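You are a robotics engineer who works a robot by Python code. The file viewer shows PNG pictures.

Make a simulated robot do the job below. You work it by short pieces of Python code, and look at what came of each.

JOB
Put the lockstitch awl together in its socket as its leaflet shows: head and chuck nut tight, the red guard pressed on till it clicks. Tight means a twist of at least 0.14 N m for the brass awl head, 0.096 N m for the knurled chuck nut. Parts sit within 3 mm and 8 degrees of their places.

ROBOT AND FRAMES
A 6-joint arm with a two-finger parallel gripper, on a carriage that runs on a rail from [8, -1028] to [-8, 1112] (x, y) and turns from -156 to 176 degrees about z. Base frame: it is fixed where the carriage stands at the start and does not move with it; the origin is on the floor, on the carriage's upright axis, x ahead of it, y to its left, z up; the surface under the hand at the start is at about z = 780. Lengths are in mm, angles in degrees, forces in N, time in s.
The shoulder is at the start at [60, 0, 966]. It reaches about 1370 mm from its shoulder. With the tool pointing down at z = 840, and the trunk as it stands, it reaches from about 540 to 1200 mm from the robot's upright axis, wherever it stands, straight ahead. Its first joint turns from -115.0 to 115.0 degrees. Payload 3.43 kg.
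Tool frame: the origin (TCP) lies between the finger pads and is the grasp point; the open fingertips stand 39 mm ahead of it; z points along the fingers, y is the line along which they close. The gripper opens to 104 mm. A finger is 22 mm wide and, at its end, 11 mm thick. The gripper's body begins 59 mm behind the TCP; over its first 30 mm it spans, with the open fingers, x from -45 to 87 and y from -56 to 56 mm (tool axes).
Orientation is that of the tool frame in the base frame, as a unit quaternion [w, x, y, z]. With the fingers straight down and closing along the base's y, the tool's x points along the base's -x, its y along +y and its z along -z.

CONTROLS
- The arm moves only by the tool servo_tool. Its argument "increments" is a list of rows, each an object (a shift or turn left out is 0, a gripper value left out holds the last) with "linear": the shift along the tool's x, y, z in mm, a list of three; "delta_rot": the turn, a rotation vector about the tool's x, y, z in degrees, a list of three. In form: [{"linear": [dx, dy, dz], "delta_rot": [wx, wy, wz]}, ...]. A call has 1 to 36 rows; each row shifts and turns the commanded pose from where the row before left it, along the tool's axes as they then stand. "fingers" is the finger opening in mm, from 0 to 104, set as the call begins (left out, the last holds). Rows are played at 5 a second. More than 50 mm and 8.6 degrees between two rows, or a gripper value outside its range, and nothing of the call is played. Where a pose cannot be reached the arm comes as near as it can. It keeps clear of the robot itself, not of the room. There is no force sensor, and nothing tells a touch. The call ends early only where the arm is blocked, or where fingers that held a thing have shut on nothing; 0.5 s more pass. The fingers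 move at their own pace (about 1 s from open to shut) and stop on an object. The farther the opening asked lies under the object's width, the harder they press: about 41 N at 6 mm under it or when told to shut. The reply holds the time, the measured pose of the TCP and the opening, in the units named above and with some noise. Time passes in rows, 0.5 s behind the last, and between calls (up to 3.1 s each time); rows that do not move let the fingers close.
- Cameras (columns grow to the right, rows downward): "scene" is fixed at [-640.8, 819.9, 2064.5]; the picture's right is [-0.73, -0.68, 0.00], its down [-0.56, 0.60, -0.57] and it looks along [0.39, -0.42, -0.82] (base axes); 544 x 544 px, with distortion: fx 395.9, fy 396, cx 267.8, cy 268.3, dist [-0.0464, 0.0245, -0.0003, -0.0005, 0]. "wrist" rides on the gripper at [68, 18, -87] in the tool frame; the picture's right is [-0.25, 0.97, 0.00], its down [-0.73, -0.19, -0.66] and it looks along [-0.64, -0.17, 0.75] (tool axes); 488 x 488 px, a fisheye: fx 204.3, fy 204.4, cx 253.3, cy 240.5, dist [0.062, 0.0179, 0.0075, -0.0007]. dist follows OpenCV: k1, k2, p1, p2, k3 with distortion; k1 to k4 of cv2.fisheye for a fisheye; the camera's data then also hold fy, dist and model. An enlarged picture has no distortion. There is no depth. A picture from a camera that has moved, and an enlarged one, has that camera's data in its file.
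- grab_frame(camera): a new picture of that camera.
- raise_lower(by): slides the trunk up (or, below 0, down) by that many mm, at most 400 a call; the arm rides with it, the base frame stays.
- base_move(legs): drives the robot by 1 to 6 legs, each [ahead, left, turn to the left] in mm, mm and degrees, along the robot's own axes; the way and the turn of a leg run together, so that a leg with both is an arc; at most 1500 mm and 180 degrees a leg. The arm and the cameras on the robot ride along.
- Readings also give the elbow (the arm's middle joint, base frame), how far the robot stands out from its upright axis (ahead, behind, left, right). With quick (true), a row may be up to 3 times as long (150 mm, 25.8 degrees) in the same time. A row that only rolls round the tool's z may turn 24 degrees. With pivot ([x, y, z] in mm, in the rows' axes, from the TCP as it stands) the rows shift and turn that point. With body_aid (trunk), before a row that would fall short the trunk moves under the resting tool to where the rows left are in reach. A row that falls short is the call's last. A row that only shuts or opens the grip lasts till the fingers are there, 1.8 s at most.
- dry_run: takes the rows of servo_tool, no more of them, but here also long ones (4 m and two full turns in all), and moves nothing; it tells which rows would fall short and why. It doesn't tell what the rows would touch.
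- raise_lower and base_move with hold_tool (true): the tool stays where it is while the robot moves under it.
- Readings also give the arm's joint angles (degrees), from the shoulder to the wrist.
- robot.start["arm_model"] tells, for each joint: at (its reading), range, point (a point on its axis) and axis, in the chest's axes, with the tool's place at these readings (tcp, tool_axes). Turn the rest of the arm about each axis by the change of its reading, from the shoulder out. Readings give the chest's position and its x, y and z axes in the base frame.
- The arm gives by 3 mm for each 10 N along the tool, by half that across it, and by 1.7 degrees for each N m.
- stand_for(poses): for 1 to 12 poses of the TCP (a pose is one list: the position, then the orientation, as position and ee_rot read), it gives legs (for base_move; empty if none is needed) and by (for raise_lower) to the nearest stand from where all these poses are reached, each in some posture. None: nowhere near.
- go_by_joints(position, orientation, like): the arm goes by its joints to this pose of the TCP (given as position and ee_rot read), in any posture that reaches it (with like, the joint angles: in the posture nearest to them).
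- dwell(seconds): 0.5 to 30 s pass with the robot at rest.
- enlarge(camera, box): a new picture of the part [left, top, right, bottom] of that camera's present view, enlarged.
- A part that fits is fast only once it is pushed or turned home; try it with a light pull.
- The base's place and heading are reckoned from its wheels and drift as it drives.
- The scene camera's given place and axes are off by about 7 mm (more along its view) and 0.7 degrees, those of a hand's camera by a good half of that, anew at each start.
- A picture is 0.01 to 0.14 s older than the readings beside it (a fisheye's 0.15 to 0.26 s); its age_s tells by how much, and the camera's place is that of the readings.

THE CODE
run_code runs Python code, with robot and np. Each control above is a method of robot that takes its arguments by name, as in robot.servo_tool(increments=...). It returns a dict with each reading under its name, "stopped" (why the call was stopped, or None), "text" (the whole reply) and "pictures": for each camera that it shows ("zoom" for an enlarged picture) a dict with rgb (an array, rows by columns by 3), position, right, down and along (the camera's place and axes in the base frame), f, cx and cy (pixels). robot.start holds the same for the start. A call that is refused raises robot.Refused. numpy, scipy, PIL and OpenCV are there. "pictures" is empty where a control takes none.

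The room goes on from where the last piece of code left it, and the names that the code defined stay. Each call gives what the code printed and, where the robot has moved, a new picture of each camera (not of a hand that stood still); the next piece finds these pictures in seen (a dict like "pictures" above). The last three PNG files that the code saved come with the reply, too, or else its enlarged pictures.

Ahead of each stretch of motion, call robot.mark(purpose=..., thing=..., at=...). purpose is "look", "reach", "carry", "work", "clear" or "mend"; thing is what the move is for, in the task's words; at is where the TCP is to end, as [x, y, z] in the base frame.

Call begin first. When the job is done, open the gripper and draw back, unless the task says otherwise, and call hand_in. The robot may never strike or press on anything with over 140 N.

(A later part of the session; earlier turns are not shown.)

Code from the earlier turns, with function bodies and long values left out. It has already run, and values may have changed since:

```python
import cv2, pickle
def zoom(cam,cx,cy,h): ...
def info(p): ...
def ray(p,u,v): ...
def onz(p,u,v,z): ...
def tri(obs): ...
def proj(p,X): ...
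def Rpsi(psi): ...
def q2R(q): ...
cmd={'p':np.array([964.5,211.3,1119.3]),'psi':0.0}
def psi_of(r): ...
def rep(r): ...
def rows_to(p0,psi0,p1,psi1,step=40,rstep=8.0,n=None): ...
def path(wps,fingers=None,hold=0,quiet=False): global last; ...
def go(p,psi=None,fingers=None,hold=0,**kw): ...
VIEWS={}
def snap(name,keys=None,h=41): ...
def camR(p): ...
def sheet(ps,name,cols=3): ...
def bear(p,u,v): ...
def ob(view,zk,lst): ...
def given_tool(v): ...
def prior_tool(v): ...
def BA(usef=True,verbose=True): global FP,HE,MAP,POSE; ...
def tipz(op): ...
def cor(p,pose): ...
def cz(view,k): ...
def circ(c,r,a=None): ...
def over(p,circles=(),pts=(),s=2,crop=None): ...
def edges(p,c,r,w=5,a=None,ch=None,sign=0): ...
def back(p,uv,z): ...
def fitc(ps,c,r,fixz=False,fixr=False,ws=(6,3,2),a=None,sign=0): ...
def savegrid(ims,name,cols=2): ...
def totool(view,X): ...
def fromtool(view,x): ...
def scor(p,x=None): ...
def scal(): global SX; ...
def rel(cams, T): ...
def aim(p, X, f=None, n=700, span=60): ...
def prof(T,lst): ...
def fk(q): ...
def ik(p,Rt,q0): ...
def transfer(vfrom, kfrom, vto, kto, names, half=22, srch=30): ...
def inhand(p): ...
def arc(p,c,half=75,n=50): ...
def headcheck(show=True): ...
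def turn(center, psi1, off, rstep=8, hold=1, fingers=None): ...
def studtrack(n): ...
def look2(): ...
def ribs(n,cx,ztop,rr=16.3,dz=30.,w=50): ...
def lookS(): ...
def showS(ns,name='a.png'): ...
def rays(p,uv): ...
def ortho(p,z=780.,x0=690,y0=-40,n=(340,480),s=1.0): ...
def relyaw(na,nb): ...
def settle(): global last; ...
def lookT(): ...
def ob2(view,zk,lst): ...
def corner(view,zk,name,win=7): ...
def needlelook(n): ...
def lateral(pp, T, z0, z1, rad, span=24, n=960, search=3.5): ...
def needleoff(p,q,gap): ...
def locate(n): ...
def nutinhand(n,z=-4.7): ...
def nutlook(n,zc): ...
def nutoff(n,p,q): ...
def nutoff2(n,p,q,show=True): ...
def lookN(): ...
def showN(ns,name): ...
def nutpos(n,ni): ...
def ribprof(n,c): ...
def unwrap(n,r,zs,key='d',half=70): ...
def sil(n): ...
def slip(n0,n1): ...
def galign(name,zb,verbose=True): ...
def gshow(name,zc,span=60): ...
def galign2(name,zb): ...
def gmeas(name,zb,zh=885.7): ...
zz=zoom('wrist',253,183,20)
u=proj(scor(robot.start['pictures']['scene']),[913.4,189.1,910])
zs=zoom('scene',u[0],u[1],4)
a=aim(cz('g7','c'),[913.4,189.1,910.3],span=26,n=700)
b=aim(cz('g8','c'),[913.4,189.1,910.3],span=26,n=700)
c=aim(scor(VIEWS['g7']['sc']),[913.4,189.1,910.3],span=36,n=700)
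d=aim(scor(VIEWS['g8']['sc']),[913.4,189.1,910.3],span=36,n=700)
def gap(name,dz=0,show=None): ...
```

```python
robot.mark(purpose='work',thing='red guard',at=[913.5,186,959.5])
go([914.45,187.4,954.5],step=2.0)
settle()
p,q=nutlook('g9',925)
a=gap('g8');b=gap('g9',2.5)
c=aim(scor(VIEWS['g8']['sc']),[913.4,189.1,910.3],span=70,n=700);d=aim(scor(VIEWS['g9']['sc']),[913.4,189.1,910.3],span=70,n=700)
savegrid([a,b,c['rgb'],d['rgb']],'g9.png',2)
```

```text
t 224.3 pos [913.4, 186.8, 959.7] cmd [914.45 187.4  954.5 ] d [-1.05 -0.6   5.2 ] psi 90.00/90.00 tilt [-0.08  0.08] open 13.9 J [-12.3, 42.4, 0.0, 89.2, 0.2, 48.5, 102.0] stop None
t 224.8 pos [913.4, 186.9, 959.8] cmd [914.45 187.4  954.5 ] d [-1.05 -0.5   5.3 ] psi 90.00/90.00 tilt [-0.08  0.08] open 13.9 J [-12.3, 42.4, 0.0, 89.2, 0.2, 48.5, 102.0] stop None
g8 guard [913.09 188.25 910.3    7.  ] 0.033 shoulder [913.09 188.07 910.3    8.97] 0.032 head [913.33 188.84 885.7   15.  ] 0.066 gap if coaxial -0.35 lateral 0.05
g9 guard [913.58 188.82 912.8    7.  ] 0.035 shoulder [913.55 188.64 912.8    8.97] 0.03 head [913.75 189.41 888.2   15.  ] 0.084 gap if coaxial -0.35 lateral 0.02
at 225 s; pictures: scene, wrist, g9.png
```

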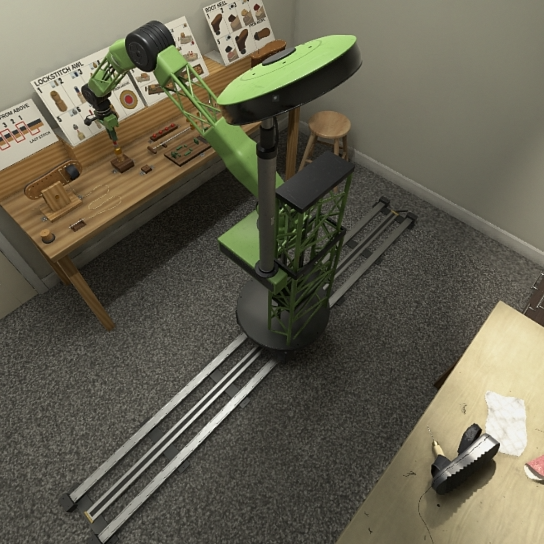

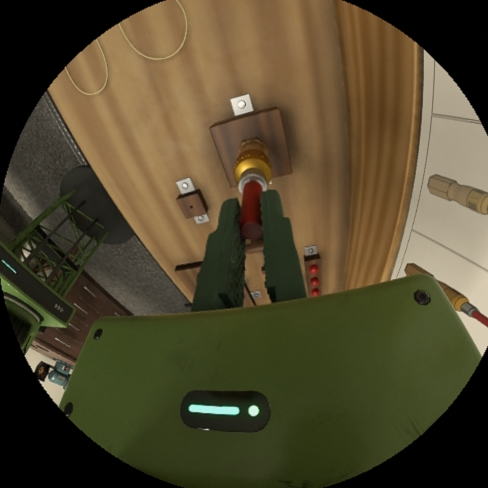

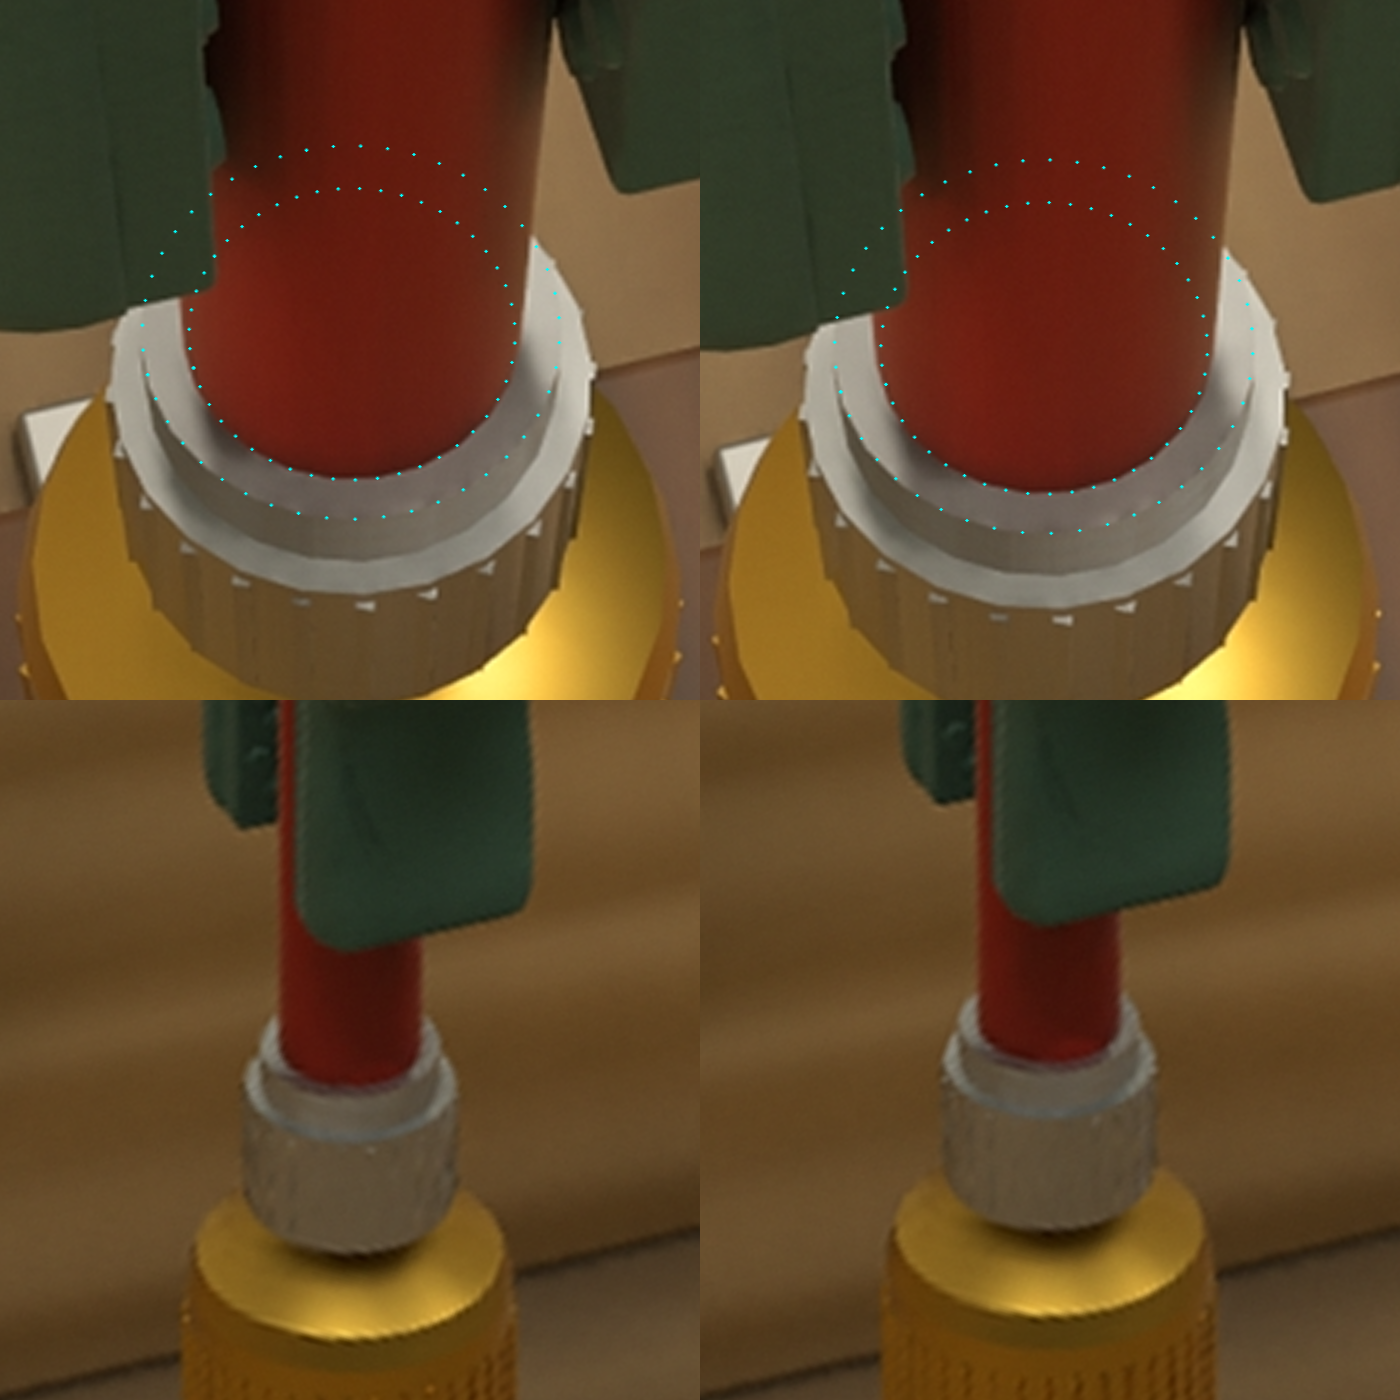

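```python
robot.mark(purpose='work',thing='red guard',at=[913.4,186.5,956.7])
go([914.45,187.4,950.2],step=2.2,hold=1)
robot.mark(purpose='clear',thing='red guard',at=[865,187,1070])
p0=cmd['p'].copy()
path([(p0,90,{'n':3}),(p0+[0,0,12],90,{'n':2}),(p0+[0,0,60],90,{'step':24}),(p0+[-18,0,95],90,{'step':40}),(p0+[-50,0,113],90,{'step':20})],fingers=45)
settle()
S0=scor(robot.start['pictures']['scene'])
u=proj(S0,[913.4,189.1,870]);z1=zoom('scene',u[0],u[1],22)
u=proj(S0,[913.4,189.1,925]);z2=zoom('scene',u[0],u[1],6)
w=robot.grab_frame(camera='wrist')['pictures']['wrist'];u=proj(w,[913.4,189.1,890]);z3=zoom('wrist',u[0],u[1],50)
a=aim(scor(z1),[913.4,189.1,870],span=220,n=700);b=aim(scor(z2),[913.4,189.1,915],span=100,n=700);c=aim(scor(VIEWS['g5']['sc']),[913.4,189.1,915],span=100,n=700)
P=[[913.4,189.1,z] for z in (885.7,900,910.3,958.3)]
savegrid([a['rgb'],z3['rgb'],over(b,[],P,s=1),over(c,[],P,s=1)],'final.png',2)
```

```text
t 225.4 pos [915.0, 186.4, 958.0] cmd [914.45 187.4  950.2 ] d [ 0.55 -1.    7.8 ] psi 90.00/90.00 tilt [0.08 0.08] open 13.9 J [-12.3, 42.5, 0.0, 89.3, 0.2, 48.2, 102.1] stop None
t 228.3 pos [865.0, 187.0, 1069.3] cmd [ 864.45  187.4  1063.2 ] d [ 0.55 -0.4   6.1 ] psi 90.00/90.00 tilt [0.08 0.08] open 45.4 J [-13.1, 34.0, 0.0, 91.3, 0.1, 54.7, 102.9] stop None
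t 228.8 pos [865.3, 186.8, 1069.2] cmd [ 864.45  187.4  1063.2 ] d [ 0.85 -0.6   6.  ] psi 90.00/90.00 tilt [-0.08  0.08] open 45.4 J [-13.1, 34.0, 0.0, 91.3, 0.1, 54.7, 102.9] stop None
at 229 s; pictures: scene, wrist, final.png
```

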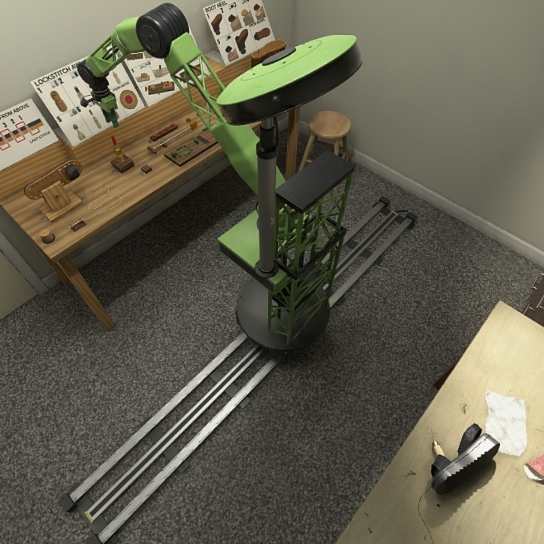

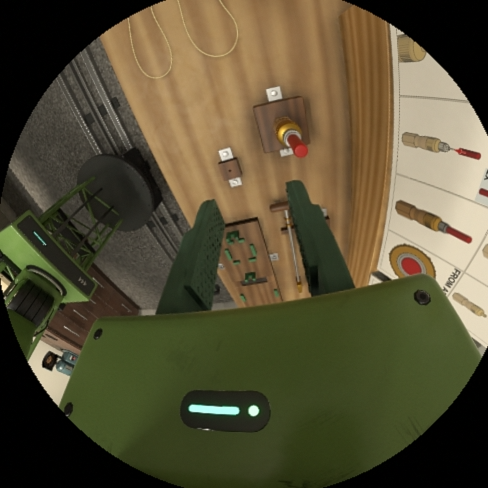

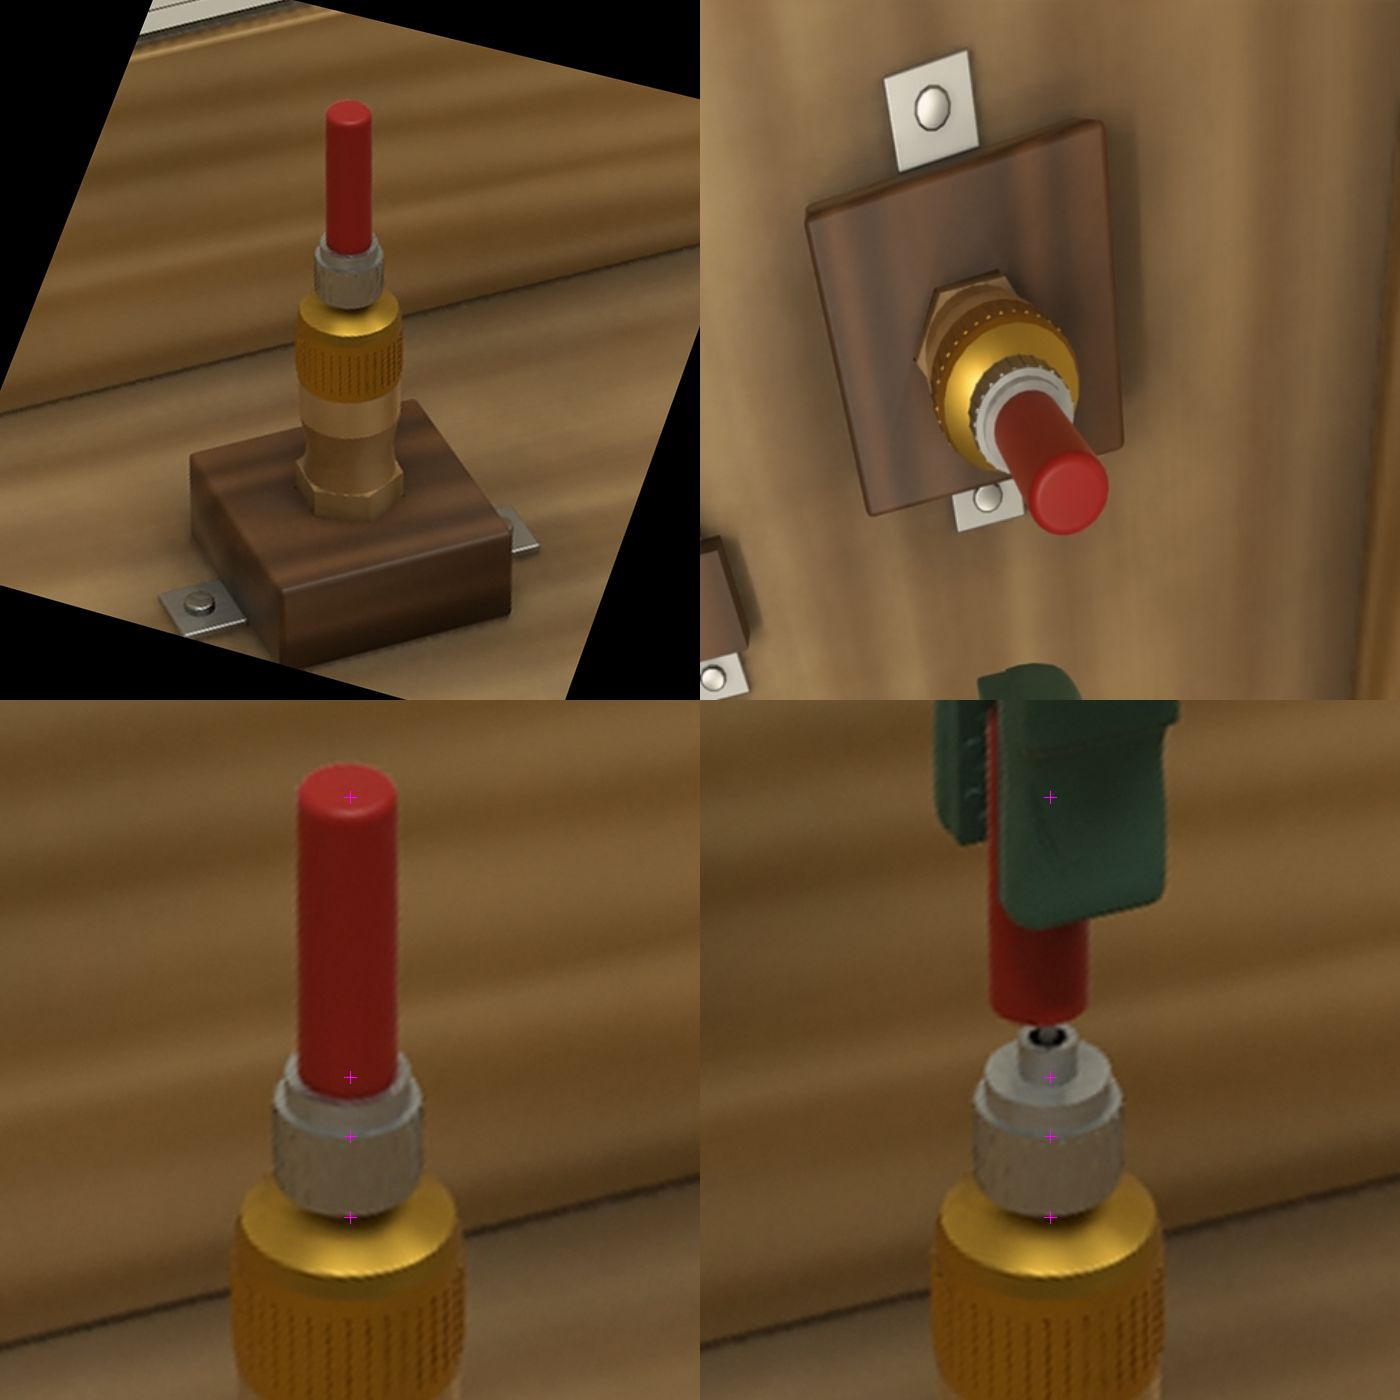

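```python
s=robot.grab_frame(camera='scene')['pictures']['scene'];s0=robot.start['pictures']['scene']
cr=lambda im:cv2.resize(np.ascontiguousarray(im[20:300,0:280]),(700,700),interpolation=cv2.INTER_CUBIC)
l1=zoom('wrist',432,222,52);l2=zoom('scene',92,100,55)
savegrid([cr(s0['rgb']),cr(s['rgb']),l1['rgb'],l2['rgb']],'check.png',2)
```

```text
at 229 s; pictures: check.png
```

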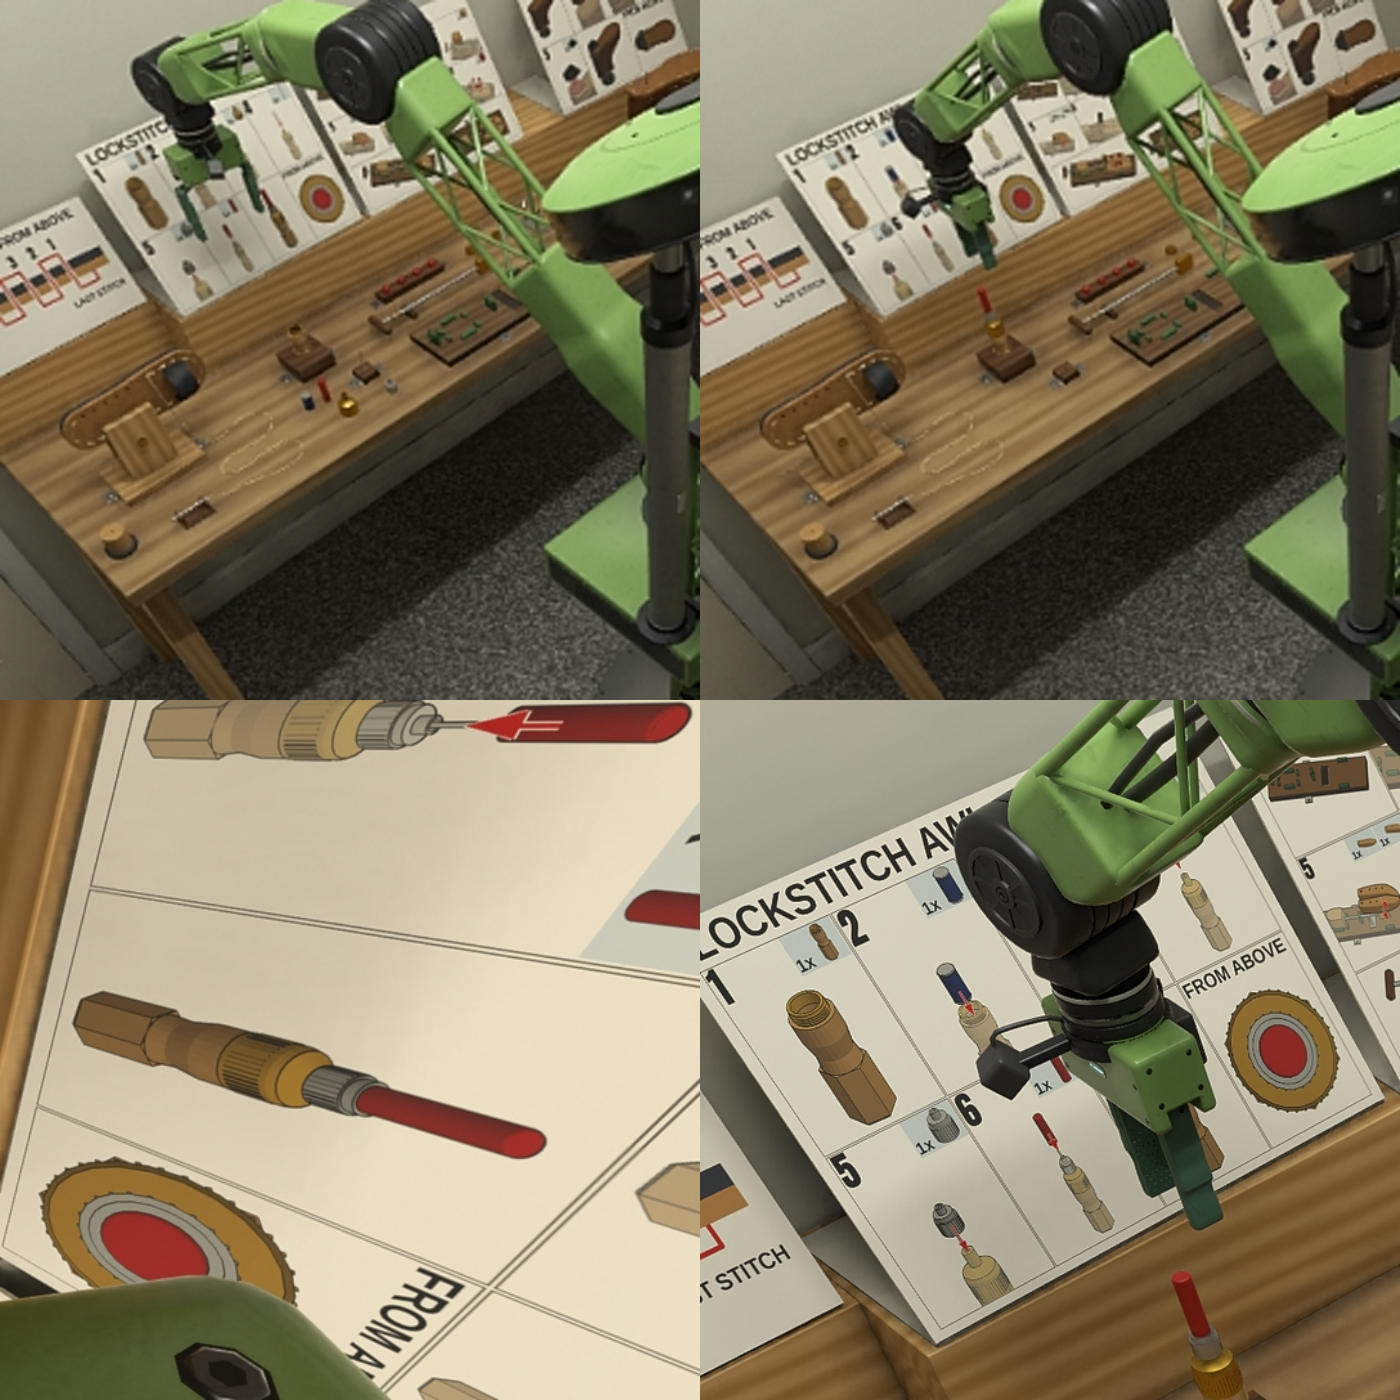

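Request:
hand_in()

```text
Handed in.
```

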